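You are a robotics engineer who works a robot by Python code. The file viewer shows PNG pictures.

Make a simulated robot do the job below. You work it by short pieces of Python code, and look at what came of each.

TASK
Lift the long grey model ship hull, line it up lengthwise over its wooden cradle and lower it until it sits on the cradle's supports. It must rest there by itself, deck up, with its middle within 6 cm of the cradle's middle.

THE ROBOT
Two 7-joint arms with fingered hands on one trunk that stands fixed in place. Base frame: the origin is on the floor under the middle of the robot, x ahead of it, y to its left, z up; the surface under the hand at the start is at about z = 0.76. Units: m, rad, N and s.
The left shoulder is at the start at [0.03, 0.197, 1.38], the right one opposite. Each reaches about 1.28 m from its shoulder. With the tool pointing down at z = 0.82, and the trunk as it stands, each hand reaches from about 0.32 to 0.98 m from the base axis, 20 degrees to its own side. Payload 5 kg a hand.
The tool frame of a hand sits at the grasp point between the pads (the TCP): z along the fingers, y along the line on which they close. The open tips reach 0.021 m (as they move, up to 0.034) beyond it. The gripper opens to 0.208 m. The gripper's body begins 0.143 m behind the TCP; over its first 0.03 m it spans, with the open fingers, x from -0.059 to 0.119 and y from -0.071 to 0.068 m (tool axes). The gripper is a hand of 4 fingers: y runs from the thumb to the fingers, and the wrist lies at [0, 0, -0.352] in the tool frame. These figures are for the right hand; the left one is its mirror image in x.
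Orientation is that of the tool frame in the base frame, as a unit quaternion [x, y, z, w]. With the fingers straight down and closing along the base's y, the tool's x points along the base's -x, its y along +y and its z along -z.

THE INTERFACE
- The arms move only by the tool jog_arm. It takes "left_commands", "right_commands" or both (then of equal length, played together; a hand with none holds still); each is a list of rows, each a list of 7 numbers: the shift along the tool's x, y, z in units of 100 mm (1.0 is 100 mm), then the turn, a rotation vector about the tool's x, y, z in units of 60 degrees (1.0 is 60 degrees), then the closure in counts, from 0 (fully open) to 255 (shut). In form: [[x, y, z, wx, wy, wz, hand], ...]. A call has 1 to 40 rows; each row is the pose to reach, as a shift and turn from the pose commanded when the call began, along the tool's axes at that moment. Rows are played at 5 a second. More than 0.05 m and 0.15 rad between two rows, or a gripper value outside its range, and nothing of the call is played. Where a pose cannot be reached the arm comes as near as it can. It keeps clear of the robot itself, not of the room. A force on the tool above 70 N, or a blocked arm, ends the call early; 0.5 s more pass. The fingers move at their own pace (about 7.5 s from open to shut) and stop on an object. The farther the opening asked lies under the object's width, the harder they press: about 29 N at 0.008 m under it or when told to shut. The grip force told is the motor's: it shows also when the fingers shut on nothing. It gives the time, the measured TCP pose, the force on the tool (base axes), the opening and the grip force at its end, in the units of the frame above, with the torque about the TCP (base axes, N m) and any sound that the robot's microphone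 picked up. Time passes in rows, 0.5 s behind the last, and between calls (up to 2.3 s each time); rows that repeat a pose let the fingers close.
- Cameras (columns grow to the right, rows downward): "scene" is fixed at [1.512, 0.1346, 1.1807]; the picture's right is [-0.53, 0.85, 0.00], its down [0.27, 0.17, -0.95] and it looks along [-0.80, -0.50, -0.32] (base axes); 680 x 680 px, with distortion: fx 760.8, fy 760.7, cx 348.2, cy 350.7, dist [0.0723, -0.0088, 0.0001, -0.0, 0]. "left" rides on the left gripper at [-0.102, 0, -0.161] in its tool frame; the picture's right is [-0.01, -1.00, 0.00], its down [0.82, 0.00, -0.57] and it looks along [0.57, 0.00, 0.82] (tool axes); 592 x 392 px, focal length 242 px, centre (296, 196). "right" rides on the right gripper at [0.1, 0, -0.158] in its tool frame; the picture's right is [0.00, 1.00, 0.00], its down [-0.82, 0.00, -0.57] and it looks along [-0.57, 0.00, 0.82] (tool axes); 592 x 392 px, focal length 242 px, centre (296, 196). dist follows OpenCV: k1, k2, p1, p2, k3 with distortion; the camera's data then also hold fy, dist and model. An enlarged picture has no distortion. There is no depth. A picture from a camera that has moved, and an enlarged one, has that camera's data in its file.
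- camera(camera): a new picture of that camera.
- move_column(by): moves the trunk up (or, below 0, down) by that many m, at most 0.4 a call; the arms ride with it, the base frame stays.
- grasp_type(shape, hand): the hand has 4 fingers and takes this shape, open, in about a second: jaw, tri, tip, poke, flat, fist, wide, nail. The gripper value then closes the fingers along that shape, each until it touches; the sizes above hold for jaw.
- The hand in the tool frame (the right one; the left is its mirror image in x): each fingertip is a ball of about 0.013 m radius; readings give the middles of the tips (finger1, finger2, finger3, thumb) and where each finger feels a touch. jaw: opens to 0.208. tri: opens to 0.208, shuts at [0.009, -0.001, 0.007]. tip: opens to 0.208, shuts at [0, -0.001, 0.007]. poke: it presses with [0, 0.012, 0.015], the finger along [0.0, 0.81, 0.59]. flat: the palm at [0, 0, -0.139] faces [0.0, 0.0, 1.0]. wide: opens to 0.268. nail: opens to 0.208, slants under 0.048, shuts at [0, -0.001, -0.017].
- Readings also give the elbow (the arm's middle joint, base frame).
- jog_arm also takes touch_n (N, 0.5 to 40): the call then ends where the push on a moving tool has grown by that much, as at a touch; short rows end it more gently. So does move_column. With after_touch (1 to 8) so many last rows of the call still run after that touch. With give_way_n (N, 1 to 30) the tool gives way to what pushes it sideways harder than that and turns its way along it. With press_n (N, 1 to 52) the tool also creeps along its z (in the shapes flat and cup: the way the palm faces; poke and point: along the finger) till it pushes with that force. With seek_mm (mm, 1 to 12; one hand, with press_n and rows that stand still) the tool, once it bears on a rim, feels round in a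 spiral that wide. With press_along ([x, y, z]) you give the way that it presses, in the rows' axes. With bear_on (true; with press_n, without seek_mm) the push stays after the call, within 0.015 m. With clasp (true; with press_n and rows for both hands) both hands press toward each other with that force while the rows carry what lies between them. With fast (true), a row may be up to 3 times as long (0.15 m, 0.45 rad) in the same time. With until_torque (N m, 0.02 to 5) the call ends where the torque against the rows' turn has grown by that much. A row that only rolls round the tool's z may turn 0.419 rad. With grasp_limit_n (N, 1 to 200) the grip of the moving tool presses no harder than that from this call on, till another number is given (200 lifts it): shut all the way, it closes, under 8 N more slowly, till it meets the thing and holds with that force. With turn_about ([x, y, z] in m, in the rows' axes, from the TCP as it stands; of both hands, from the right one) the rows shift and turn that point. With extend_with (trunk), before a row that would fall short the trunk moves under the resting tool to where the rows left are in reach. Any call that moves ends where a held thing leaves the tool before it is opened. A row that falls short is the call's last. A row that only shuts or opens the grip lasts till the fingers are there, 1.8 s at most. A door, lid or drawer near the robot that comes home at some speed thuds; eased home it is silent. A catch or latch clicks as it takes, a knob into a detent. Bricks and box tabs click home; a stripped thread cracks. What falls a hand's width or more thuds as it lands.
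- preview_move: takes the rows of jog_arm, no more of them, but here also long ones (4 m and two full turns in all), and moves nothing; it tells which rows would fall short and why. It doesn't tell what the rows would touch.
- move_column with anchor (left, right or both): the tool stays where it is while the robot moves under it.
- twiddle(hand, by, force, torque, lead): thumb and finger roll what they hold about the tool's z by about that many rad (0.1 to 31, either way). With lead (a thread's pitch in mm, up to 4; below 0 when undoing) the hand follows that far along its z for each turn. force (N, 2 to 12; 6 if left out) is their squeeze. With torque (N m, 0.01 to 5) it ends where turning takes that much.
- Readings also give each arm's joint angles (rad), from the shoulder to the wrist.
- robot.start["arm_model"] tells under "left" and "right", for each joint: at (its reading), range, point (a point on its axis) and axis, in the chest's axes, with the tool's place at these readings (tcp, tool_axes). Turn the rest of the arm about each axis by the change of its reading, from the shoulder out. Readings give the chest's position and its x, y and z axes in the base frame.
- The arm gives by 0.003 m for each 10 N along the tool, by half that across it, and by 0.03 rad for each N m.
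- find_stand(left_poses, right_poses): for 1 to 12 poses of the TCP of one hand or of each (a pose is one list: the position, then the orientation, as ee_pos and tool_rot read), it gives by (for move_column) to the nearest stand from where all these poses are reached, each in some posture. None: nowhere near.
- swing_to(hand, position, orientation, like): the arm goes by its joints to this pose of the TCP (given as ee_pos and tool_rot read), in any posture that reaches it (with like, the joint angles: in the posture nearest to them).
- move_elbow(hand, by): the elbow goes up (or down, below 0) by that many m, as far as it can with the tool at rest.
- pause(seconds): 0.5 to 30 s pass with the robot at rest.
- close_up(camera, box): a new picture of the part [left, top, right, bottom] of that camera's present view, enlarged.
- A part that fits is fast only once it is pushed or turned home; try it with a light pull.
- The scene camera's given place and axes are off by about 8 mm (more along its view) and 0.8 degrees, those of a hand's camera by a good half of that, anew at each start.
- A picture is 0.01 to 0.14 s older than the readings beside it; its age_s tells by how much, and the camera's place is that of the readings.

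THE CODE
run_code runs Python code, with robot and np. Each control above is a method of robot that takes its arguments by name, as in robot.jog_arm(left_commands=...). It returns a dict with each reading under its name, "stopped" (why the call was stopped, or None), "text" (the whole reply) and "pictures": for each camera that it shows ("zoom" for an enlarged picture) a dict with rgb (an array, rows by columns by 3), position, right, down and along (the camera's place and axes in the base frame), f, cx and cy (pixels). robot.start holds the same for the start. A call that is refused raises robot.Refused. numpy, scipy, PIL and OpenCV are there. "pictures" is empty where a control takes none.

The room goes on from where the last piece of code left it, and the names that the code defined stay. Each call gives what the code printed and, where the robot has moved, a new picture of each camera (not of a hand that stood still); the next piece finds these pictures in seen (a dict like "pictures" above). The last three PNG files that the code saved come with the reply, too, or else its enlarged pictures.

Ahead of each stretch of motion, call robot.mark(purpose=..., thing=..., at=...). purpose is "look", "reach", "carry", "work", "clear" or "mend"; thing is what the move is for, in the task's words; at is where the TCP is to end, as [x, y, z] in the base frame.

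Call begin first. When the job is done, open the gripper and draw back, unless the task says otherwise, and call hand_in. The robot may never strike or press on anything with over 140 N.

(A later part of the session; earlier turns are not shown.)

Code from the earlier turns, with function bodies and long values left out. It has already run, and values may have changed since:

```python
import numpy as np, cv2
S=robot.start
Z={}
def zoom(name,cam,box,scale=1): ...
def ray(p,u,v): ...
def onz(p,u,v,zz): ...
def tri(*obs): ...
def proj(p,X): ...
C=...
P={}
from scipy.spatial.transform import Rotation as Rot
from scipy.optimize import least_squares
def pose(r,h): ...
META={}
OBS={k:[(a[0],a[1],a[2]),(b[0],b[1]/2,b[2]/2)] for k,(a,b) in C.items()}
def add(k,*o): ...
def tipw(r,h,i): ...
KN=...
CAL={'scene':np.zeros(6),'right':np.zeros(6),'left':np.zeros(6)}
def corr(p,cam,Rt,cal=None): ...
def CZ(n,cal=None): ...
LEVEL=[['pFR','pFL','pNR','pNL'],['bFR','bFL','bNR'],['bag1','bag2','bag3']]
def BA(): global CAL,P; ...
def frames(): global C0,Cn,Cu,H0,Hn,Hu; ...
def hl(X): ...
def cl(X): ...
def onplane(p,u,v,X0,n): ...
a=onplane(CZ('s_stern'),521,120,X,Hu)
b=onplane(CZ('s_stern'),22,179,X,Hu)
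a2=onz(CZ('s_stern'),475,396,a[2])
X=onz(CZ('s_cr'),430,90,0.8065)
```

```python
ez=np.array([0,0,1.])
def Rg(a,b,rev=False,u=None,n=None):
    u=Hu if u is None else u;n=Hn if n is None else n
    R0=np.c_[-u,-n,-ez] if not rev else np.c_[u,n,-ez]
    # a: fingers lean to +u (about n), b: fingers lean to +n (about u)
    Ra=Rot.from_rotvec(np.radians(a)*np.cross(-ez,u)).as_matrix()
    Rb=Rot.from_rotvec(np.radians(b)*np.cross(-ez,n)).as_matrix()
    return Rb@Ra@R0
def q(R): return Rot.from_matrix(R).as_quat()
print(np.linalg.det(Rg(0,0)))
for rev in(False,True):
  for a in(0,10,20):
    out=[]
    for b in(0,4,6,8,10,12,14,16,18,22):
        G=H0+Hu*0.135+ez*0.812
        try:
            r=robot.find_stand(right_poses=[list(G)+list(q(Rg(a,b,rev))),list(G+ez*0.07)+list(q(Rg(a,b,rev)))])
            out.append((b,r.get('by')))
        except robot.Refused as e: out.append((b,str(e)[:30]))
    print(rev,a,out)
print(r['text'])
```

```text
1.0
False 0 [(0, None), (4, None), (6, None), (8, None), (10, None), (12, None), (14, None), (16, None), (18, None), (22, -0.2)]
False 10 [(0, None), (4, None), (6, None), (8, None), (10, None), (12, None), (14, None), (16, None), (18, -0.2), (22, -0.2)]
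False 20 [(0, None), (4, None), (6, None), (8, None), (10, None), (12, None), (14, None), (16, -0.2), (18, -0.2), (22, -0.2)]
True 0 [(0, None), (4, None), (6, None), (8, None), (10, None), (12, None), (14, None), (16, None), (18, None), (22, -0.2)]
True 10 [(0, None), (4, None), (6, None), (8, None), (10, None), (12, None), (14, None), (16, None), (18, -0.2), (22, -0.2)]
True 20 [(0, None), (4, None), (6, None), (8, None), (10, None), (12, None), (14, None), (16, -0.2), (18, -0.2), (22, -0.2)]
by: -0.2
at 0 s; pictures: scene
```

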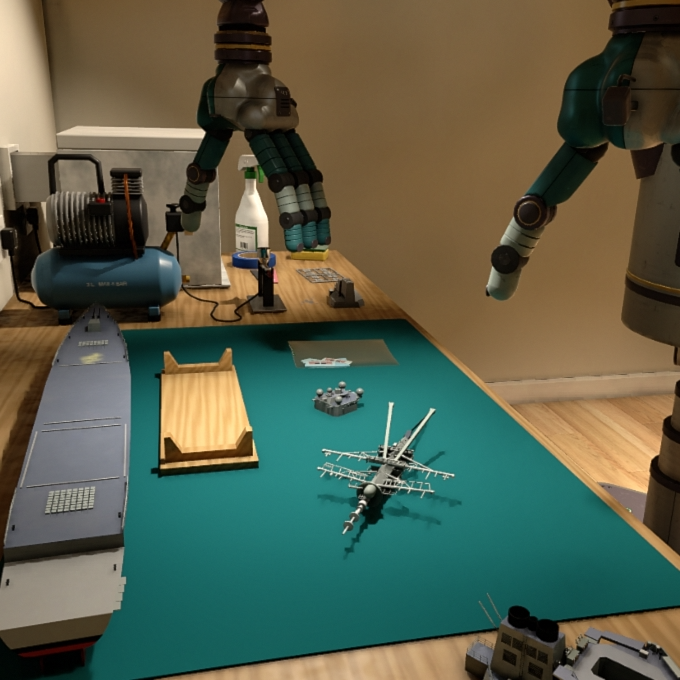

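```python
AM=S['arm_model']['right']
def fk(j,h='right'):
    m=S['arm_model'][h];T=np.eye(4);pts=[]
    for i in range(7):
        p=np.array(m['point'][i]);ax=np.array(m['axis'][i]);ax/=np.linalg.norm(ax)
        pts.append(T[:3,:3]@p+T[:3,3])
        R=Rot.from_rotvec(ax*(j[i]-m['at'][i])).as_matrix();A=np.eye(4);A[:3,:3]=R;A[:3,3]=p-R@p;T=T@A
    return T[:3,:3]@np.array(m['tcp'])+T[:3,3],T[:3,:3]@np.array(m['tool_axes']).T,np.array(pts)
for e in(0.035,0.1,0.2,0.3,0.4,0.5,0.6,0.8):
    j=list(AM['at']);j[3]=e;pts=fk(j)[2];print(e,np.linalg.norm(pts[5]-pts[1]))
def shoulder(r): return np.array(r['chest position'])+np.array(r['chest axes']).T@np.array(AM['point'][1])
sh=shoulder(S);print(sh)
def row(p0,R0,p,R,g):
    return list(R0.T@(p-p0)/0.1)+list(Rot.from_matrix(R0.T@R).as_rotvec()/np.radians(60))+[float(g)]
p0,R0=pose(S,'right')
for rev in(False,True):
  for a,b in[(10,14),(10,16),(10,18),(10,20),(10,22),(10,25)]:
    G=H0+Hu*0.135+ez*0.812;R=Rg(a,b,rev)
    W=G-R[:,2]*0.352
    r=robot.preview_move(right_commands=[row(p0,R0,G,R,0)])
    print(rev,a,b,'d',np.linalg.norm(W-sh).round(4),'dh',np.linalg.norm((W-sh)[:2]).round(4),r['text'])
```

```text
0.035 0.9212282417852659
0.1 0.9230197956870226
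0.2 0.9238751350756933
0.3 0.9224249063963009
0.4 0.9186727516828632
0.5 0.9126280944221089
0.6 0.904306117261117
0.8 0.8809195013093097
[ 0.0306 -0.1977  1.3798]
False 10 14 d 0.9205 dh 0.891 every row is in reach
right fingertips at the last pose, as now bent (base frame): [[0.846, -0.517, 0.772], [0.869, -0.489, 0.778], [0.893, -0.461, 0.784], [1.036, -0.644, 0.838]]
False 10 16 d 0.9107 dh 0.88 every row is in reach
right fingertips at the last pose, as now bent (base frame): [[0.847, -0.518, 0.768], [0.87, -0.49, 0.774], [0.894, -0.462, 0.78], [1.035, -0.643, 0.842]]
False 10 18 d 0.9011 dh 0.8691 every row is in reach
right fingertips at the last pose, as now bent (base frame): [[0.848, -0.519, 0.764], [0.871, -0.491, 0.77], [0.895, -0.463, 0.776], [1.034, -0.642, 0.846]]
False 10 20 d 0.8918 dh 0.8583 every row is in reach
right fingertips at the last pose, as now bent (base frame): [[0.849, -0.52, 0.761], [0.872, -0.492, 0.767], [0.896, -0.464, 0.773], [1.033, -0.641, 0.85]]
False 10 22 d 0.8828 dh 0.8477 every row is in reach
right fingertips at the last pose, as now bent (base frame): [[0.851, -0.522, 0.757], [0.874, -0.493, 0.763], [0.897, -0.465, 0.769], [1.032, -0.641, 0.854]]
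False 10 25 d 0.8699 dh 0.8321 every row is in reach
right fingertips at the last pose, as now bent (base frame): [[0.853, -0.524, 0.752], [0.876, -0.495, 0.758], [0.899, -0.467, 0.763], [1.031, -0.639, 0.86]]
True 10 14 d 0.9205 dh 0.891 every row is in reach
right fingertips at the last pose, as now bent (base frame): [[1.058, -0.614, 0.841], [1.034, -0.642, 0.835], [1.011, -0.67, 0.828], [0.866, -0.487, 0.78]]
True 10 16 d 0.9107 dh 0.88 every row is in reach
right fingertips at the last pose, as now bent (base frame): [[1.057, -0.613, 0.845], [1.034, -0.641, 0.839], [1.01, -0.669, 0.833], [0.867, -0.488, 0.776]]
True 10 18 d 0.9011 dh 0.8691 every row is in reach
right fingertips at the last pose, as now bent (base frame): [[1.056, -0.612, 0.849], [1.033, -0.641, 0.843], [1.01, -0.669, 0.837], [0.868, -0.489, 0.772]]
True 10 20 d 0.8918 dh 0.8583 every row is in reach
right fingertips at the last pose, as now bent (base frame): [[1.055, -0.612, 0.853], [1.032, -0.64, 0.847], [1.009, -0.668, 0.841], [0.869, -0.49, 0.768]]
True 10 22 d 0.8828 dh 0.8477 every row is in reach
right fingertips at the last pose, as now bent (base frame): [[1.054, -0.611, 0.856], [1.032, -0.639, 0.85], [1.009, -0.667, 0.845], [0.871, -0.491, 0.765]]
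True 10 25 d 0.8699 dh 0.8321 every row is in reach
right fingertips at the last pose, as now bent (base frame): [[1.053, -0.609, 0.862], [1.03, -0.638, 0.856], [1.007, -0.666, 0.85], [0.873, -0.493, 0.759]]
at 0 s; pictures: scene
```

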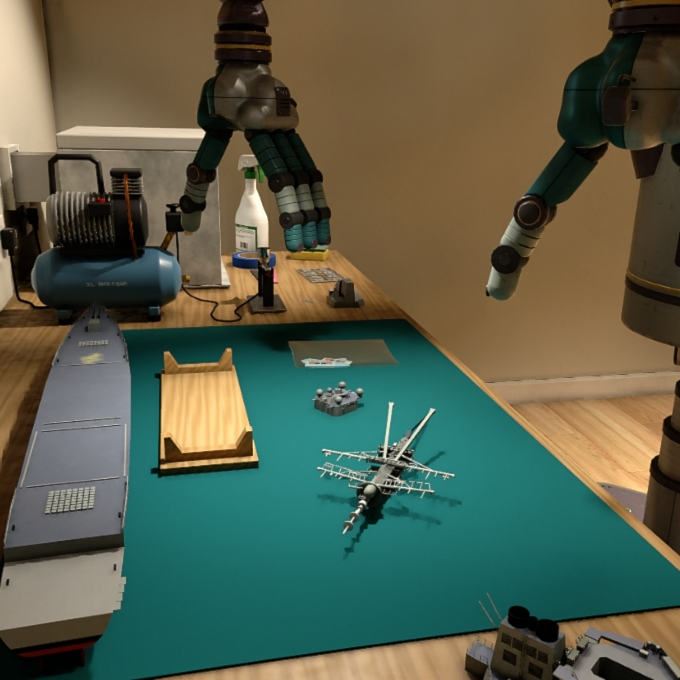

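```python
for a,b in[(10,13),(10,12),(10,11),(10,10),(10,8),(10,6),(0,16),(0,14),(0,12)]:
    G=H0+Hu*0.135+ez*0.812;R=Rg(a,b,False)
    W=G-R[:,2]*0.352
    r=robot.preview_move(right_commands=[row(p0,R0,G,R,0)])
    print(a,b,'d',np.linalg.norm(W-sh).round(4),'dh',np.linalg.norm((W-sh)[:2]).round(4),r['text'].split('right fingertips')[0])
def ik(p,R,j0,chest,axes=np.array(S['chest axes']),h='right'):
    pc=axes@(p-chest);Rc=axes@R;rg=np.array(S['arm_model'][h]['range'])
    def f(j):
        t,Rr,_=fk(j,h);return np.r_[(t-pc)*100,Rot.from_matrix(Rr.T@Rc).as_rotvec()*30,(j-j0)*0.02]
    s=least_squares(f,np.clip(j0,rg[:,0]+1e-3,rg[:,1]-1e-3),bounds=(rg[:,0],rg[:,1]))
    return s.x,np.linalg.norm(s.fun[:3])/100
from scipy.spatial.transform import Slerp
for rev in (False,True):
    j=np.array(S['right_joint angles']);R=Rg(8,11,rev);sl=Slerp([0,1],Rot.from_matrix([R0,R]))
    for t in np.linspace(0,1,15):
        j,e=ik(p0+(G-p0)*t,sl(t).as_matrix(),j,np.array(S['chest position'])-ez*0.18)
    print(rev,j,e)
```

```text
10 13 d 0.9256 dh 0.8965 every row is in reach

10 12 d 0.9307 dh 0.9021 right hand would fall short: row 1 (row 1: the arm is stretched; short by 0.006 m and 0.017 rad; the last pose is in reach with the trunk moved by -0.05 m; with extend_with the robot looks for a place from which the rows are in reach)

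10 11 d 0.9358 dh 0.9077 right hand would fall short: row 1 (row 1: the arm is stretched; short by 0.013 m and 0.017 rad; the last pose is in reach with the trunk moved by -0.05 m; with extend_with the robot looks for a place from which the rows are in reach)

10 10 d 0.941 dh 0.9134 right hand would fall short: row 1 (row 1: the arm is stretched; short by 0.02 m and 0.035 rad; the last pose is in reach with the trunk moved by -0.1 m; with extend_with the robot looks for a place from which the rows are in reach)

10 8 d 0.9515 dh 0.9247 right hand would fall short: row 1 (row 1: the arm is stretched; short by 0.034 m and 0.07 rad; the last pose is in reach with the trunk moved by -0.15 m; with extend_with the robot looks for a place from which the rows are in reach)

10 6 d 0.9623 dh 0.9361 right hand would fall short: row 1 (row 1: the arm is stretched; short by 0.048 m and 0.087 rad; no clear posture reaches the last pose from here; it does with the tool turned by [-0.349, -0.384, -0.087] rad about the base axes; with extend_with the robot looks for a place from which the rows are in reach)

0 16 d 0.9296 dh 0.9008 right hand would fall short: row 1 (row 1: the arm is stretched; short by 0.004 m and 0.0 rad; the last pose is in reach with the trunk moved by -0.05 m; with extend_with the robot looks for a place from which the rows are in reach)

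0 14 d 0.9394 dh 0.9118 right hand would fall short: row 1 (row 1: the arm is stretched; short by 0.018 m and 0.035 rad; the last pose is in reach with the trunk moved by -0.1 m; with extend_with the robot looks for a place from which the rows are in reach)

0 12 d 0.9495 dh 0.9228 right hand would fall short: row 1 (row 1: the arm is stretched; short by 0.033 m and 0.07 rad; the last pose is in reach with the trunk moved by -0.15 m; with extend_with the robot looks for a place from which the rows are in reach)

False [ 0.4147  1.242   0.0677  0.5022 -0.3521  1.0477 -2.7319] 1.7311615383354125e-07
True [ 0.2742  1.2743 -0.543   0.5024  0.2989  1.0437  0.2379] 1.7519288931174057e-07
at 0 s; pictures: scene
```

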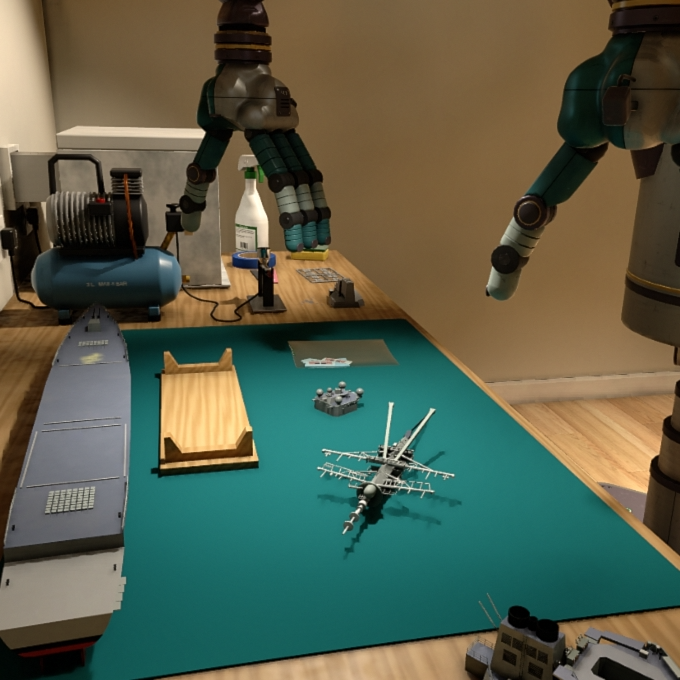

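```python
for u,v in[(0,460),(400,675)]: print('wall',hl(onz(CZ('r_mid'),u/2,v/2,0.76)))
Z['s0']=S['pictures']['scene'];META['s0']=('scene',None)
Z['r0']=S['pictures']['right'];META['r0']=('right',pose(S,'right')[1])
for n,c,u,v,zz in[('comp foot R','s0',154,321,.76),('comp foot L','s0',65,325,.76),('foot r','r0',98,62,.76),('foot r2','r0',62,140,.76),('tank','r0',75,60,.83),('tank2','r0',35,155,.83),('airbrush','s0',252,313,.76),('airbrush2','s0',286,311,.76),('hose','s0',225,321,.76),('mast tip','s0',344,533,.79),('yard','s0',318,468,.79),('outlet','r0',378,338,.80)]:
    X=onz(CZ(c),u,v,zz);print(n,X,'cradle fr',cl(X),'hull fr',hl(X))
GA,GB=8,12
RG=Rg(GA,GB,True);G=H0+Hu*0.142+Hn*0.0015+ez*0.810
for gap in(0.124,0.097):
    h=gap/2+0.013
    print(gap,[hl(G+RG@np.array(t)) for t in[(0.037,h-.001,.008),(0,h-.001,.008),(-.037,h-.001,.008),(0,-h-.001,.006)]])
for dz in(0,0.07,0.1): print(np.linalg.norm(G+ez*dz-RG[:,2]*0.352-(sh-ez*0.18)))
```

```text
wall [0.1355 0.2263 0.76  ]
wall [0.3862 0.2398 0.76  ]
comp foot R [ 0.4881 -0.9358  0.76  ] cradle fr [-0.491   0.0709  0.76  ] hull fr [-0.4507 -0.0881  0.76  ]
comp foot L [ 0.604 -1.045  0.76 ] cradle fr [-0.4864  0.2301  0.76  ] hull fr [-0.4522  0.0711  0.76  ]
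foot r [ 0.4967 -0.9266  0.76  ] cradle fr [-0.4785  0.0705  0.76  ] hull fr [-0.4381 -0.088   0.76  ]
foot r2 [ 0.613  -1.0445  0.76  ] cradle fr [-0.4796  0.2361  0.76  ] hull fr [-0.4457  0.0774  0.76  ]
tank [ 0.4871 -0.9017  0.83  ] cradle fr [-0.4677  0.0461  0.83  ] hull fr [-0.4264 -0.112   0.83  ]
tank2 [ 0.6074 -1.0251  0.83  ] cradle fr [-0.4699  0.2184  0.83  ] hull fr [-0.4352  0.0601  0.83  ]
airbrush [ 0.3309 -0.8233  0.76  ] cradle fr [-0.5227 -0.1198  0.76  ] hull fr [-0.475  -0.2799  0.76  ]
airbrush2 [ 0.2774 -0.7777  0.76  ] cradle fr [-0.5283 -0.1899  0.76  ] hull fr [-0.4779 -0.3501  0.76  ]
hose [ 0.4075 -0.8281  0.76  ] cradle fr [-0.4719 -0.0622  0.76  ] hull fr [-0.4264 -0.2204  0.76  ]
mast tip [ 0.9621 -0.2022  0.79  ] cradle fr [ 0.3628 -0.1126  0.79  ] hull fr [ 0.4096 -0.2384  0.79  ]
yard [ 0.8675 -0.2961  0.79  ] cradle fr [ 0.2295 -0.1131  0.79  ] hull fr [ 0.2764 -0.2441  0.79  ]
outlet [ 1.2317 -0.4018  0.8   ] cradle fr [0.4123 0.2192 0.8   ] hull fr [0.4462 0.0951 0.8   ]
0.124 [array([0.1798, 0.0745, 0.8227]), array([0.1431, 0.0755, 0.8176]), array([0.1065, 0.0766, 0.8126]), array([ 0.1428, -0.0716,  0.7884])]
0.097 [array([0.1798, 0.0613, 0.8199]), array([0.1431, 0.0623, 0.8148]), array([0.1065, 0.0634, 0.8098]), array([ 0.1428, -0.0584,  0.7912])]
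0.9108723990210082
0.9098114372071027
0.9110043853457
at 0 s; pictures: none, as the robot has not moved
```

```python
def brief(r,h='right'):
    print('\n'.join(l for l in r['text'].split('\n') if not l.startswith('left')))
def smooth(t): return t*t*(3-2*t)
robot.mark(purpose='reach',thing='long grey model ship hull',at=[float(x) for x in G])
r=robot.move_column(by=-0.18,anchor='both');print(r['text'])
p0,R0=pose(r,'right')
PRE=G+ez*0.075
sl=Slerp([0,1],Rot.from_matrix([R0,RG]));N=26
rows=[row(p0,R0,p0+(PRE-p0)*np.array([s_,s_,s_**2]),sl(s_).as_matrix(),min(100,100*(i+1)/18)) for i,s_ in enumerate(smooth(np.arange(1,N+1)/N))]
pv=robot.preview_move(right_commands=rows);print(pv['text'])
if 'every row is in reach' in pv['text'] and r['stopped'] is None:
    r=robot.jog_arm(right_commands=rows);brief(r)
    print(PRE,q(RG))
```

```text
time_s: 3.2
left_ee_pos: [0.7261, -0.0373, 0.993]
left_tool_rot: [-0.001, 1.0, 0.001, 0.0]
left_wrist_force: [0.0, 0.4, 0.0]
left_moment: [0.03, -0.03, 0.02]
left_finger_gap: 0.2078
left_grip_force: 0.1
left_shape: jaw
left_fingertips: [[-0.0369, 0.1169, 0.0084], [0.0004, 0.1164, 0.0079], [0.0365, 0.1164, 0.0079], [0.0001, -0.1202, 0.0058]]
left_joint angles: [-0.466, 0.796, -0.15, 1.459, -0.258, 1.03, 2.073]
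left_elbow: [0.3648, 0.1497, 1.5424]
right_ee_pos: [0.5558, -0.645, 0.9816]
right_tool_rot: [0.0, 1.0, 0.001, 0.0]
right_wrist_force: [-0.4, 0.0, -0.5]
right_moment: [-0.01, -0.01, 0.02]
right_finger_gap: 0.2079
right_grip_force: 0.0
right_shape: jaw
right_fingertips: [[0.0369, 0.1154, 0.0084], [-0.0002, 0.1152, 0.0099], [-0.0368, 0.1165, 0.0087], [0.0005, -0.1188, 0.006]]
right_joint angles: [0.475, 0.391, -0.188, 1.616, -0.255, 0.941, -2.084]
right_elbow: [0.2239, -0.4443, 1.5641]
trunk travel left (down, up): [-0.052, 0.438]
chest position: [0.0052, -0.0033, 1.1985]
chest axes: [[1.0, 0.0, -0.0038], [0.0, 1.0, 0.0022], [0.0038, -0.0022, 1.0]]
every row is in reach
right fingertips at the last pose, as now bent (base frame): [[1.065, -0.609, 0.906], [1.041, -0.637, 0.901], [1.017, -0.664, 0.896], [0.871, -0.481, 0.855]]
time_s: 9.0
right_ee_pos: [0.9568, -0.5597, 0.8845]
right_tool_rot: [0.907, 0.404, 0.105, 0.065]
right_wrist_force: [-0.7, -0.8, -0.9]
right_moment: [0.02, -0.03, 0.01]
right_finger_gap: 0.1251
right_grip_force: 0.0
right_shape: jaw
right_fingertips: [[0.0367, 0.0757, 0.0086], [0.0005, 0.0764, 0.0071], [-0.0367, 0.0763, 0.0075], [0.0004, -0.0795, 0.0066]]
right_joint angles: [0.225, 1.162, -0.522, 0.578, 0.246, 1.068, 0.257]
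right_elbow: [0.4657, -0.3652, 1.3052]
right joints allow a turn about the tool's z of: [2.793, -3.491]
trunk travel left (down, up): [-0.052, 0.438]
chest position: [0.0055, -0.0029, 1.2006]
chest axes: [[1.0, 0.0001, -0.0051], [-0.0001, 1.0, 0.0019], [0.0051, -0.0019, 1.0]]
[ 0.9564 -0.5615  0.885 ] [0.9061 0.4041 0.1053 0.0678]
at 9 s; pictures: scene, right
```

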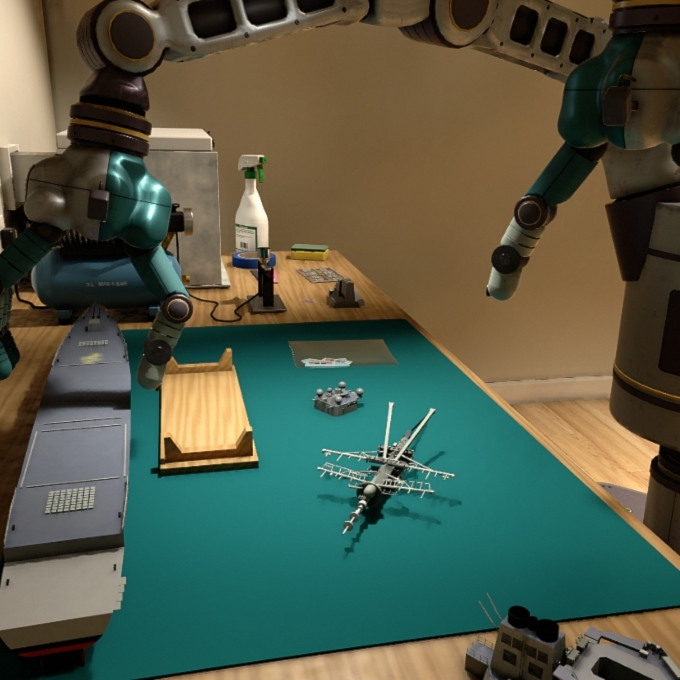

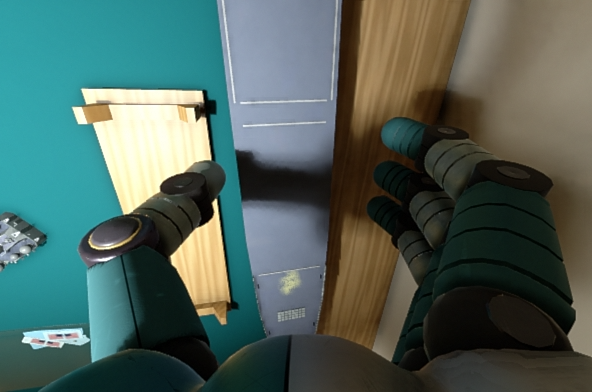

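```python
rP=r
def zoom2(name,cam,box,rr,scale=None):
    zoom(name,cam,box,scale or (1 if cam=='scene' else 2));META[name]=(cam,None if cam=='scene' else pose(rr,cam)[1])
zoom2('r1a','right',[60,20,360,220],r)
zoom2('r1b','right',[170,220,370,350],r)
zoom2('s1','scene',[110,290,230,410],r)
for k in('m1R','m1L','m2R','m2L','sRf','sLf','pNR','pNL','bNR'): print(k,2*proj(CZ('r1a'),P[k]))
for k in('fwdR','fwdL','pFL'): print(k,2*proj(CZ('r1b'),P[k]))
print('thumb',proj(CZ('s1'),tipw(r,'right',3)),2*proj(CZ('r1a'),tipw(r,'right',3)))
print([hl(tipw(r,'right',i)) for i in range(4)])
```

```text
r1a 475.0 464.6 345.0
r1b 717.3 373.0 -67.4
s1 4322.0 1346.8 343.8
m1R [[713.9057 385.6981]]
m1L [[1044.3787  373.6741]]
m2R [[704.2078 292.4154]]
m2L [[1047.7978  284.5684]]
sRf [[680.5439 294.1029]]
sLf [[1068.2713  282.1368]]
pNR [[ 64.7314 345.6114]]
pNL [[506.1414 347.6681]]
bNR [[ 70.4659 237.6215]]
fwdR [[516.6071 311.4098]]
fwdL [[882.8617 258.1641]]
pFL [[306.1656 588.12  ]]
thumb [[239.6099 488.7413]] [[561.0028 603.4991]]
[array([0.1811, 0.0754, 0.8966]), array([0.1451, 0.0768, 0.8932]), array([0.1083, 0.0778, 0.8876]), array([ 0.145 , -0.076 ,  0.8621])]
at 9 s; pictures: r1a.png, r1b.png, s1.png
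```

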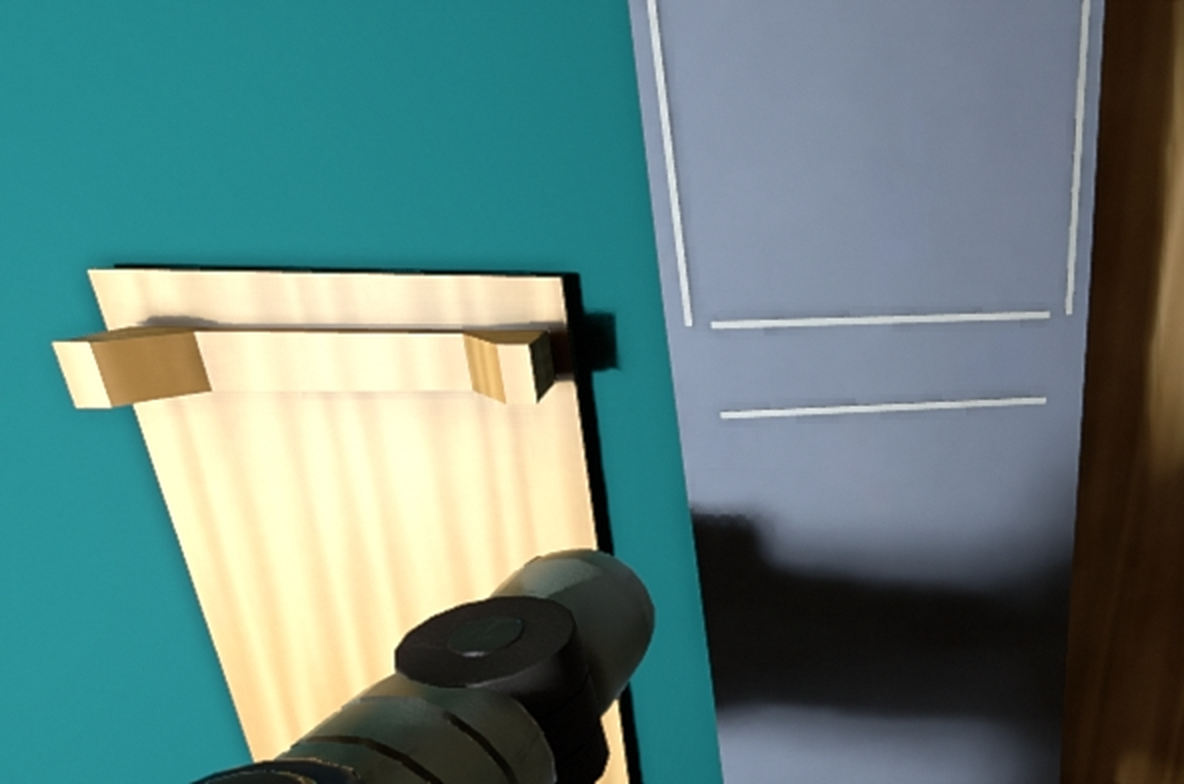

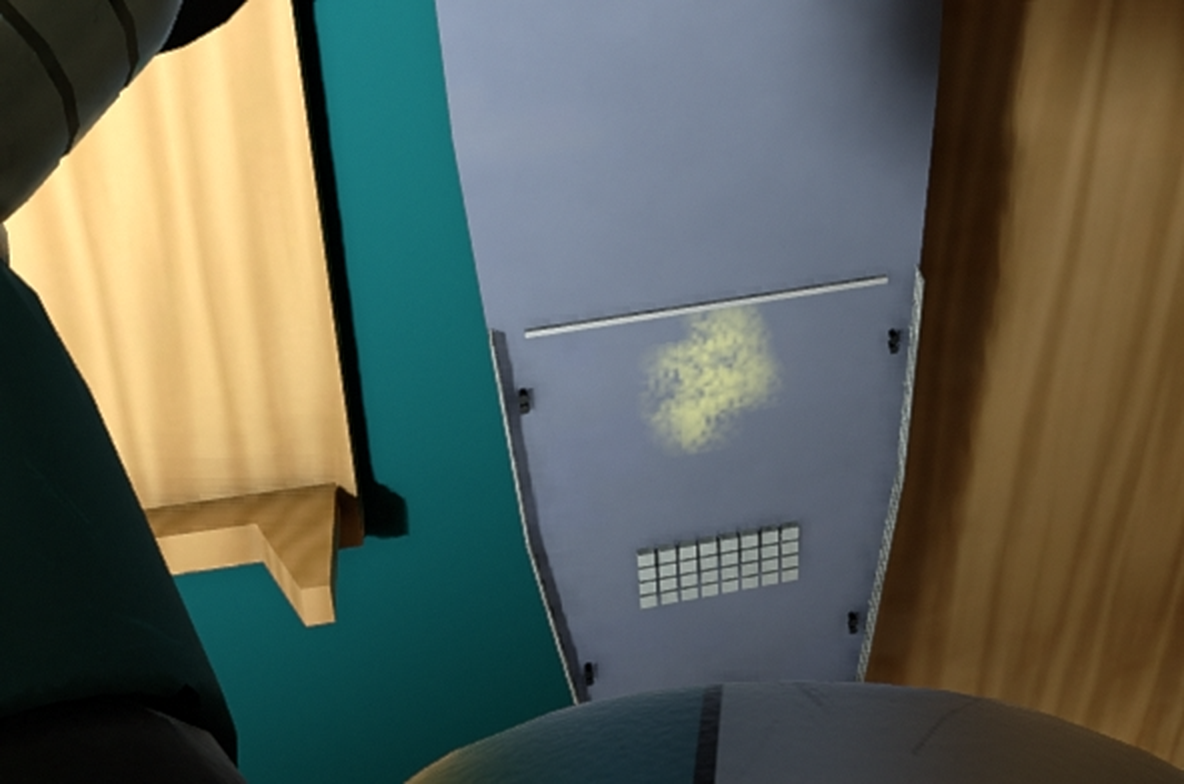

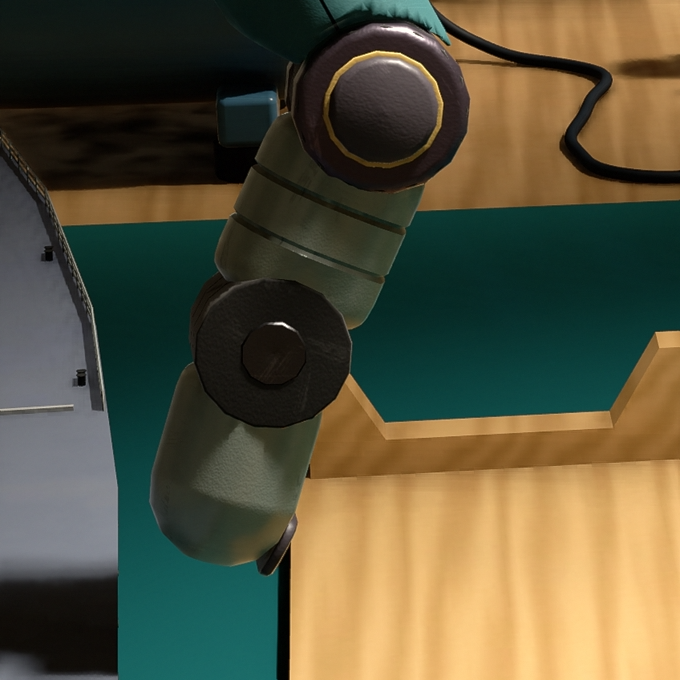

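```python
for k,u,v in[('m1R',721,415),('m1L',1046,401),('m2R',711,325),('m2L',1049,315),('sRf',688,326),('sLf',1069,314),('pNR',82,375),('pNL',518,374),('bNR',88,269)]: add(k,('r1a',u,v))
for k,u,v in[('fwdR',526,334),('fwdL',887,280),('pFL',317,606),('bFL',362,545)]: add(k,('r1b',u,v))
add('bNL',('r1a',562,278),('s_cr',131,588));LEVEL[1].append('bNL')
KN+=[(tipw(rP,'right',3),'s1',222,493),(tipw(rP,'right',3),'r1a',578/2,620/2)]
s=BA();frames()
for X,n,u,v in KN: print(proj(CZ(n),X),u,v)
for k in('fwdR','fwdL','m1R','m1L','aftR','aftL','pFR','pFL','pNR','pNL','bFL','bNL'): print(k,P[k],hl(P[k]),cl(P[k]))
print(P['bag2'],P['d1'])
print([hl(tipw(rP,'right',i)) for i in range(4)])
```

```text
{'scene': array([-0.0255, -0.0082, -0.0082,  0.0167,  0.015 ,  0.004 ]), 'right': array([ 0.0059, -0.0033, -0.0138,  0.0043, -0.0069, -0.0003]), 'left': array([-0.0026, -0.0011, -0.0007,  0.002 ,  0.0029, -0.0102])} rms 0.5155383028807318 max 3.4396885691497308
H [ 0.8556 -0.6666  0.    ] 47.41951954090502 C [ 0.7816 -0.5402  0.    ] 45.213502744094114
[[101.4464 388.1227]] 96 389
[[487.463  467.1498]] 487 466
[[539.5903 456.6741]] 545 453
[[592.8109 440.3526]] 598 443
[[243.2655 540.3319]] 238 547
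[[231.2037 490.5419]] 222 493
[[288.3938 308.4724]] 289.0 310.0
fwdR [ 0.8264 -0.6396  0.8323] [ 0.0002 -0.0398  0.8323] [-0.0389  0.1018  0.8323]
fwdL [ 0.885  -0.6939  0.8322] [-0.0002  0.0401  0.8322] [-0.0362  0.1816  0.8322]
m1R [ 0.9504 -0.5046  0.8289] [ 0.1835 -0.0398  0.8289] [0.1443 0.0947 0.8289]
m1L [ 1.009  -0.5587  0.8289] [0.1833 0.04   0.8289] [0.1471 0.1744 0.8289]
aftR [ 1.0489 -0.3975  0.8287] [ 0.3289 -0.0398  0.8287] [0.2896 0.0892 0.8287]
aftL [ 1.1075 -0.4514  0.8288] [0.3289 0.0399 0.8288] [0.2926 0.1688 0.8288]
pFR [ 0.6434 -0.614   0.8055] [-0.1048 -0.1919  0.8055] [-0.1497 -0.0461  0.8055]
pFL [ 0.709  -0.6789  0.8054] [-0.1082 -0.0997  0.8054] [-0.1496  0.0461  0.8054]
pNR [ 0.8541 -0.4016  0.8056] [ 0.1942 -0.1804  0.8056] [ 0.1495 -0.0462  0.8056]
pNL [ 0.9198 -0.4665  0.8055] [ 0.1908 -0.0881  0.8055] [0.1497 0.0462 0.8055]
bFL [ 0.7013 -0.6988  0.7736] [-0.128  -0.0919  0.7736] [-0.169   0.0547  0.7736]
bNL [ 0.9399 -0.4586  0.7737] [ 0.2102 -0.0786  0.7737] [0.1695 0.0549 0.7737]
[ 0.5612 -0.5467  0.7669] [ 0.4784 -0.4928  0.7654]
[array([0.1845, 0.0771, 0.8966]), array([0.1484, 0.0784, 0.8932]), array([0.1116, 0.0793, 0.8876]), array([ 0.1489, -0.0744,  0.8621])]
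at 9 s; pictures: none, as the robot has not moved
```

```python
RG=Rg(GA,GB,True);G=H0+Hu*0.143+Hn*0.002+ez*0.809
robot.mark(purpose='reach',thing='long grey model ship hull',at=[float(x) for x in G])
def path(r,pts,Rs,gs):
    p0,R0=pose(r,'right');return [row(p0,R0,p,R,g) for p,R,g in zip(pts,Rs,gs)]
def line(r,p,R,g0,g1,N):
    p0,R0=pose(r,'right');sl=Slerp([0,1],Rot.from_matrix([R0,R]));t=np.arange(1,N+1)/N;ss=np.clip(smooth(t),0,1)
    return path(r,[p0+(p-p0)*s_ for s_ in ss],sl(ss).as_matrix(),g0+(g1-g0)*t)
rows=line(r,G,RG,100,114,12)
print(robot.preview_move(right_commands=rows)['text'])
r=robot.jog_arm(right_commands=rows,touch_n=8);brief(r)
print([hl(tipw(r,'right',i)) for i in range(4)],hl(pose(r,'right')[0]))
rD=r
if r['stopped'] is None and np.linalg.norm(pose(r,'right')[0]-G)<0.004:
    r=robot.jog_arm(right_commands=[[0,0,0,0,0,0,g] for g in(160,160,160)]);brief(r)
    print([hl(tipw(r,'right',i)) for i in range(4)])
```

```text
every row is in reach
right fingertips at the last pose, as now bent (base frame): [[1.033, -0.586, 0.824], [1.009, -0.613, 0.819], [0.985, -0.641, 0.814], [0.897, -0.511, 0.787]]
time_s: 13.4
right_ee_pos: [0.9521, -0.562, 0.8102]
right_tool_rot: [0.906, 0.405, 0.104, 0.07]
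right_wrist_force: [-0.5, 0.5, 0.9]
right_moment: [-0.02, -0.02, -0.03]
right_finger_gap: 0.1146
right_grip_force: 0.1
right_shape: jaw
right_fingertips: [[0.0372, 0.0699, 0.0083], [-0.0003, 0.0695, 0.0086], [-0.0375, 0.0703, 0.0081], [-0.0003, -0.0736, 0.0059]]
right_joint angles: [0.246, 1.215, -0.504, 0.63, 0.246, 0.953, 0.239]
right_elbow: [0.4719, -0.3681, 1.2777]
right joints allow a turn about the tool's z of: [2.967, -3.491]
trunk travel left (down, up): [-0.052, 0.438]
chest position: [0.0052, -0.0028, 1.2007]
chest axes: [[1.0, 0.0, -0.0048], [0.0, 1.0, 0.0017], [0.0048, -0.0017, 1.0]]
[array([0.1802, 0.0693, 0.8218]), array([0.1431, 0.07  , 0.8165]), array([0.1062, 0.0717, 0.8122]), array([ 0.1429, -0.0705,  0.7889])] [0.1423 0.0003 0.8102]
time_s: 15.5
right_ee_pos: [0.9531, -0.5627, 0.8094]
right_tool_rot: [0.906, 0.404, 0.104, 0.069]
right_wrist_force: [0.9, -0.5, -1.8]
right_mean force: [0.16, -0.07, 0.02]
right_moment: [-0.02, 0.0, 0.05]
right_finger_gap: 0.0857
right_grip_force: 29.0
right_shape: jaw
right_fingertips: [[0.037, 0.0576, 0.0083], [-0.0001, 0.0555, 0.0072], [-0.038, 0.0545, 0.0078], [0.0004, -0.0583, 0.0051]]
right_touch: [[0.0373, 0.0483, 0.0041], [0.0015, 0.0462, 0.0042], [-0.0363, 0.0445, 0.0042], [0.0011, -0.046, 0.0039]]
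right_joint angles: [0.248, 1.216, -0.504, 0.627, 0.246, 0.956, 0.241]
right_elbow: [0.4719, -0.3667, 1.2776]
right joints allow a turn about the tool's z of: [2.967, -3.491]
trunk travel left (down, up): [-0.052, 0.438]
chest position: [0.0057, -0.003, 1.2006]
chest axes: [[1.0, 0.0, -0.0053], [0.0, 1.0, 0.0019], [0.0053, -0.0019, 1.0]]
[array([0.1801, 0.0586, 0.8183]), array([0.1432, 0.0572, 0.814 ]), array([0.1057, 0.0573, 0.8082]), array([ 0.1438, -0.0545,  0.7923])]
at 16 s; pictures: scene, right
```

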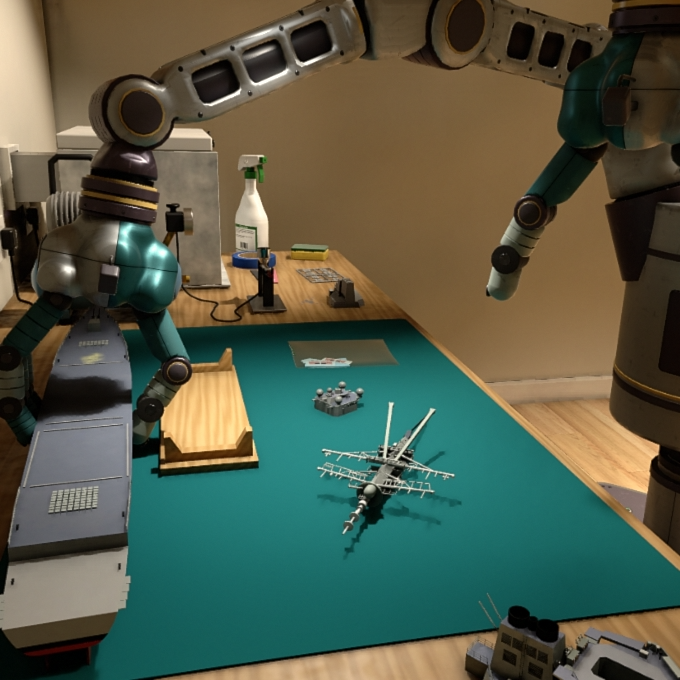

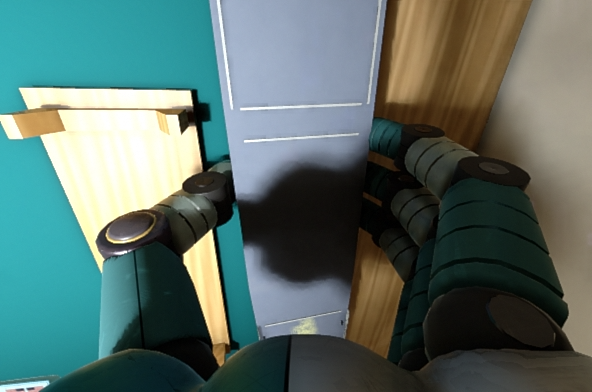

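```python
rG=r
END=C0+Cu*0.010+ez*0.832
robot.mark(purpose='carry',thing='long grey model ship hull',at=[float(x) for x in END])
p,R=pose(r,'right')
rows=line(r,p+ez*0.075,R,175,175,11)
r=robot.jog_arm(right_commands=rows);brief(r);rL=r
F=np.array(r['right_wrist_force']);M=np.array(r['right_moment']);print('M about n,u',M@Hn,M@Hu)
zoom2('r2a','right',[150,0,450,200],r)
zoom2('s2a','scene',[0,230,200,430],r)
zoom2('s2b','scene',[0,390,200,590],r)
```

```text
time_s: 18.2
right_ee_pos: [0.9521, -0.5634, 0.885]
right_tool_rot: [0.906, 0.405, 0.105, 0.07]
right_wrist_force: [-0.8, -0.3, -5.4]
right_moment: [0.03, -0.08, 0.03]
right_finger_gap: 0.0857
right_grip_force: 29.2
right_shape: jaw
right_fingertips: [[0.037, 0.0576, 0.0083], [0.0, 0.055, 0.0077], [-0.0371, 0.0532, 0.0077], [0.0004, -0.0583, 0.0051]]
right_touch: [[0.0369, 0.0472, 0.0045], [0.001, 0.046, 0.0038], [-0.0356, 0.0435, 0.0036], [-0.0002, -0.047, 0.0031]]
right_joint angles: [0.201, 1.138, -0.562, 0.639, 0.279, 1.038, 0.234]
right_elbow: [0.464, -0.3617, 1.3203]
right joints allow a turn about the tool's z of: [2.967, -3.491]
trunk travel left (down, up): [-0.052, 0.438]
chest position: [0.0063, -0.0022, 1.198]
chest axes: [[1.0, 0.0, -0.0054], [0.0, 1.0, 0.0021], [0.0054, -0.0021, 1.0]]
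M about n,u 0.07621984181332647 -0.03860745671436404
r2a 475.0 288.2 384.2
s2a 2596.3 1177.5 410.1
s2b 2609.3 1180.2 -133.0
at 18 s; pictures: scene, right, r2a.png, s2a.png, s2b.png
```

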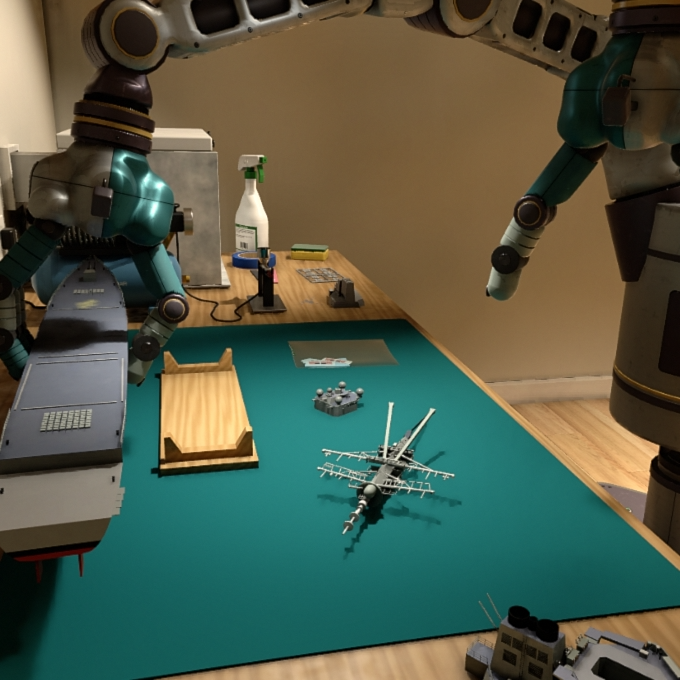

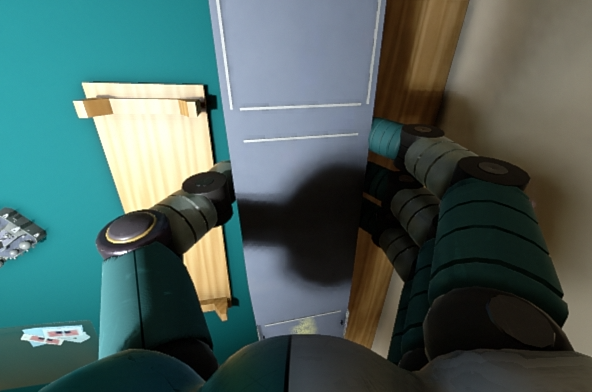

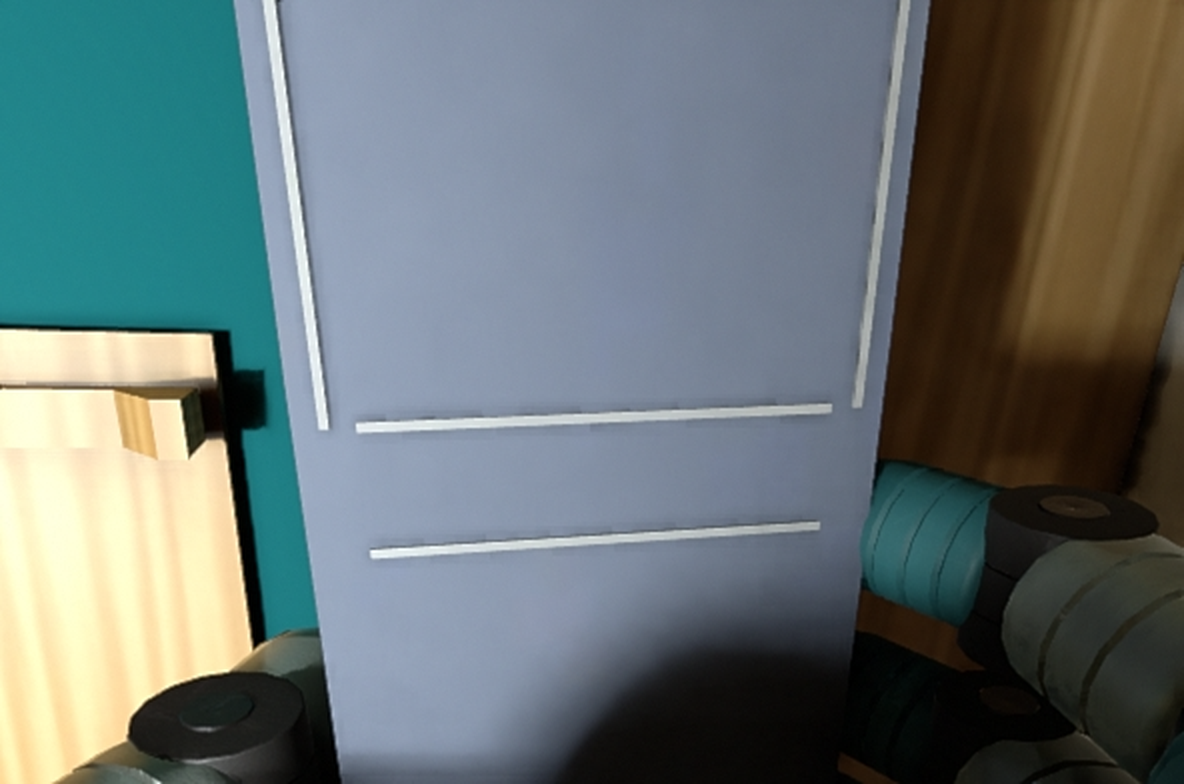

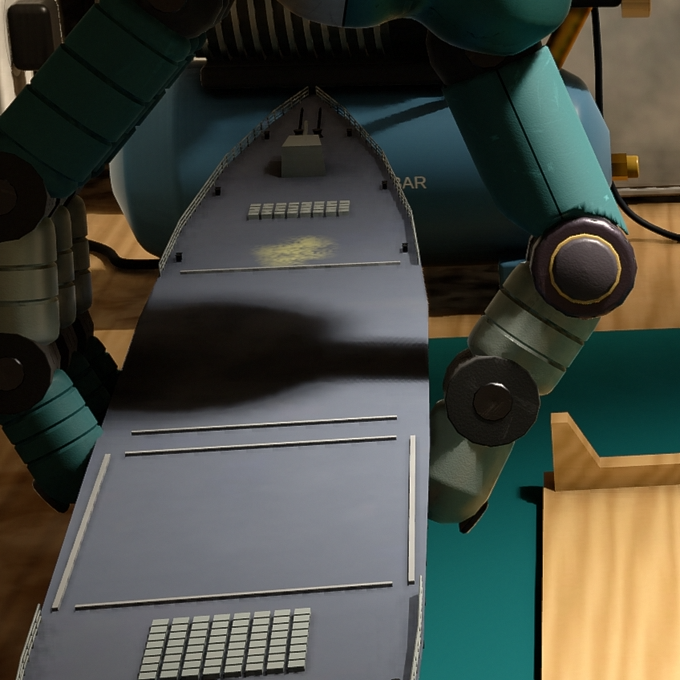

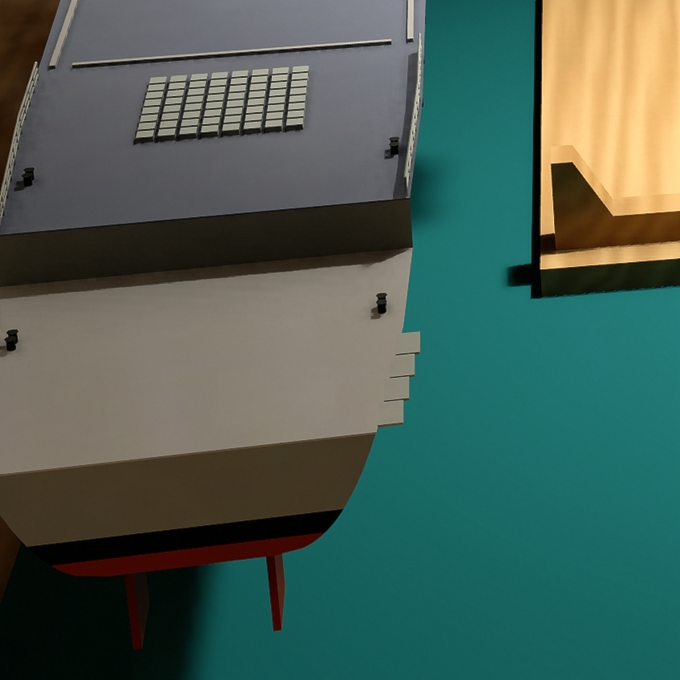

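```python
# hull body frame: origin at deck-height middle of its length; x to the stern, y to the robot's side, z up
bow=hl(onplane(CZ('s_bow'),378,77,H0,Hn));DZ=P['m1R'][2]-0.001
X=onz(CZ('s_stern'),518,61,DZ);a=onplane(CZ('s_stern'),521,120,X,Hu);st=onz(CZ('s_stern'),475,396,a[2])
print(bow,hl(onz(CZ('s_bow'),378,77,0.850)),hl(st))
mid=(hl(st)[0]-0.248)/2
HB0=H0+Hu*mid+ez*DZ;RB0=np.c_[Hu,-Hn,ez]
B={k:RB0.T@(P[k]-HB0) for k in P};B['stR']=RB0.T@(st-HB0);B['stepR']=RB0.T@(X-HB0)
def fithull(obs,t0,R0_):
    def f(x):
        R=Rot.from_rotvec(x[3:]).as_matrix()@R0_
        return np.concatenate([proj(CZ(n),t0+x[:3]+R@B[k])[0]-np.array([u,v])/(1 if n[0]=='s' else 2) for k,n,u,v in obs])
    s=least_squares(f,np.zeros(6),x_scale=0.01)
    t=t0+s.x[:3];R=Rot.from_rotvec(s.x[3:]).as_matrix()@R0_
    print('rms px',np.sqrt(np.mean(s.fun**2)).round(2),'t',t,'cradle fr',cl(t),'yaw,pitch,roll',Rot.from_matrix(R).as_euler('ZYX',degrees=True))
    return t,R
o_r=[('m1R','r2a',370,555),('m1L','r2a',820,526),('m2R','r2a',356,428),('m2L','r2a',832,408),('sRf','r2a',323,430),('sLf','r2a',857,407)]
o_s=[('fwdR','s2a',400,262),('fwdL','s2a',180,272),('m1R','s2a',396,416),('m1L','s2a',132,432),('m2R','s2a',396,436),('m2L','s2a',125,453),('aftR','s2a',392,583),('aftL','s2a',76,606),('capR','s2a',317,130),('capL','s2a',298,131),('chR','s2a',321,108),('chL','s2a',303,108),('vRR','s2b',303,124),('vRL','s2b',135,137),('stepR','s2b',410,198),('stR','s2b',376,432)]
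fithull(o_s,HB0+ez*.075,RB0);fithull(o_r,HB0+ez*.075,RB0)
tH,RH=fithull(o_r+o_s,HB0+ez*.075,RB0)
print(HB0,mid,2*proj(CZ('r2a'),P['pNL']),2*proj(CZ('r2a'),P['bNL']))
```

```text
[-0.2457 -0.      0.8509] [-0.2493  0.0002  0.85  ] [ 0.514  -0.0376  0.8149]
rms px 0.61 t [ 0.9436 -0.5689  0.9035] cradle fr [0.0938 0.1352 0.9035] yaw,pitch,roll [47.7981 -0.0866 -0.0884]
rms px 0.32 t [ 0.9443 -0.5685  0.9038] cradle fr [0.0946 0.1354 0.9038] yaw,pitch,roll [47.7543 -0.1342  0.7375]
rms px 0.62 t [ 0.9441 -0.5684  0.9037] cradle fr [0.0945 0.1352 0.9037] yaw,pitch,roll [47.8038 -0.1048 -0.0858]
[ 0.9456 -0.5687  0.8279] 0.13300588299574662 [[164.288  428.0919]] [[207.6817 332.9775]]
at 18 s; pictures: none, as the robot has not moved
```

```python
p,R=pose(r,'right');tin=R.T@(tH-p);Rin=R.T@RH
RBt=np.c_[Cu,-Cn,ez];RT=RBt@Rin.T
def tcp_for(deckz): return C0+ez*deckz-RT@tin
END=tcp_for(0.8505)
robot.mark(purpose='carry',thing='long grey model ship hull',at=[float(x) for x in END])
A=tcp_for(0.878);N=19;t=np.arange(1,N+1)/N
sxy=smooth(np.clip(t/0.82,0,1));sz=smooth(np.clip((t-0.55)/0.45,0,1))
sl=Slerp([0,1],Rot.from_matrix([R,RT]))
rows=path(r,[p+(A-p)*np.array([a,a,b]) for a,b in zip(sxy,sz)],sl(sxy).as_matrix(),[175]*N)
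pv=robot.preview_move(right_commands=rows);print(pv['text'])
if 'every row is in reach' in pv['text']:
    r=robot.jog_arm(right_commands=rows);brief(r);rA=r
    p,R=pose(r,'right');print(A,cl(p+R@tin),Rot.from_matrix(R@Rin).as_euler('ZYX',degrees=True))
    zoom2('s3a','scene',[100,240,300,440],r)
    zoom2('s3b','scene',[110,370,320,580],r)
    zoom2('r3a','right',[150,0,450,200],r)
```

```text
every row is in reach
right fingertips at the last pose, as now bent (base frame): [[0.856, -0.549, 0.868], [0.83, -0.574, 0.863], [0.803, -0.599, 0.858], [0.751, -0.496, 0.842]]
time_s: 23.0
right_ee_pos: [0.7904, -0.5361, 0.8575]
right_tool_rot: [0.914, 0.386, 0.1, 0.072]
right_wrist_force: [1.0, 0.1, -5.1]
right_moment: [0.02, -0.02, -0.01]
right_finger_gap: 0.0857
right_grip_force: 28.9
right_shape: jaw
right_fingertips: [[0.037, 0.0576, 0.0083], [0.0, 0.055, 0.0077], [-0.0371, 0.0532, 0.0077], [-0.0001, -0.0589, 0.0051]]
right_touch: [[0.0367, 0.0476, 0.0041], [0.0004, 0.046, 0.0038], [-0.0364, 0.0439, 0.0042], [0.0002, -0.0472, 0.0037]]
right_joint angles: [0.054, 0.789, -0.574, 1.466, 0.246, 0.579, 0.147]
right_elbow: [0.3932, -0.3455, 1.477]
right joints allow a turn about the tool's z of: [3.316, -4.014]
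trunk travel left (down, up): [-0.052, 0.438]
chest position: [0.0065, -0.0017, 1.1985]
chest axes: [[1.0, 0.0, -0.0049], [0.0, 1.0, 0.0019], [0.0049, -0.0019, 1.0]]
[ 0.7898 -0.5356  0.8593] [0.0002 0.0008 0.8762] [45.3962  0.2562  0.0822]
s3a 2590.0 841.1 376.1
s3b 2479.2 770.9 -62.6
r3a 475.0 288.2 384.2
at 23 s; pictures: scene, right, s3a.png, s3b.png, r3a.png
```

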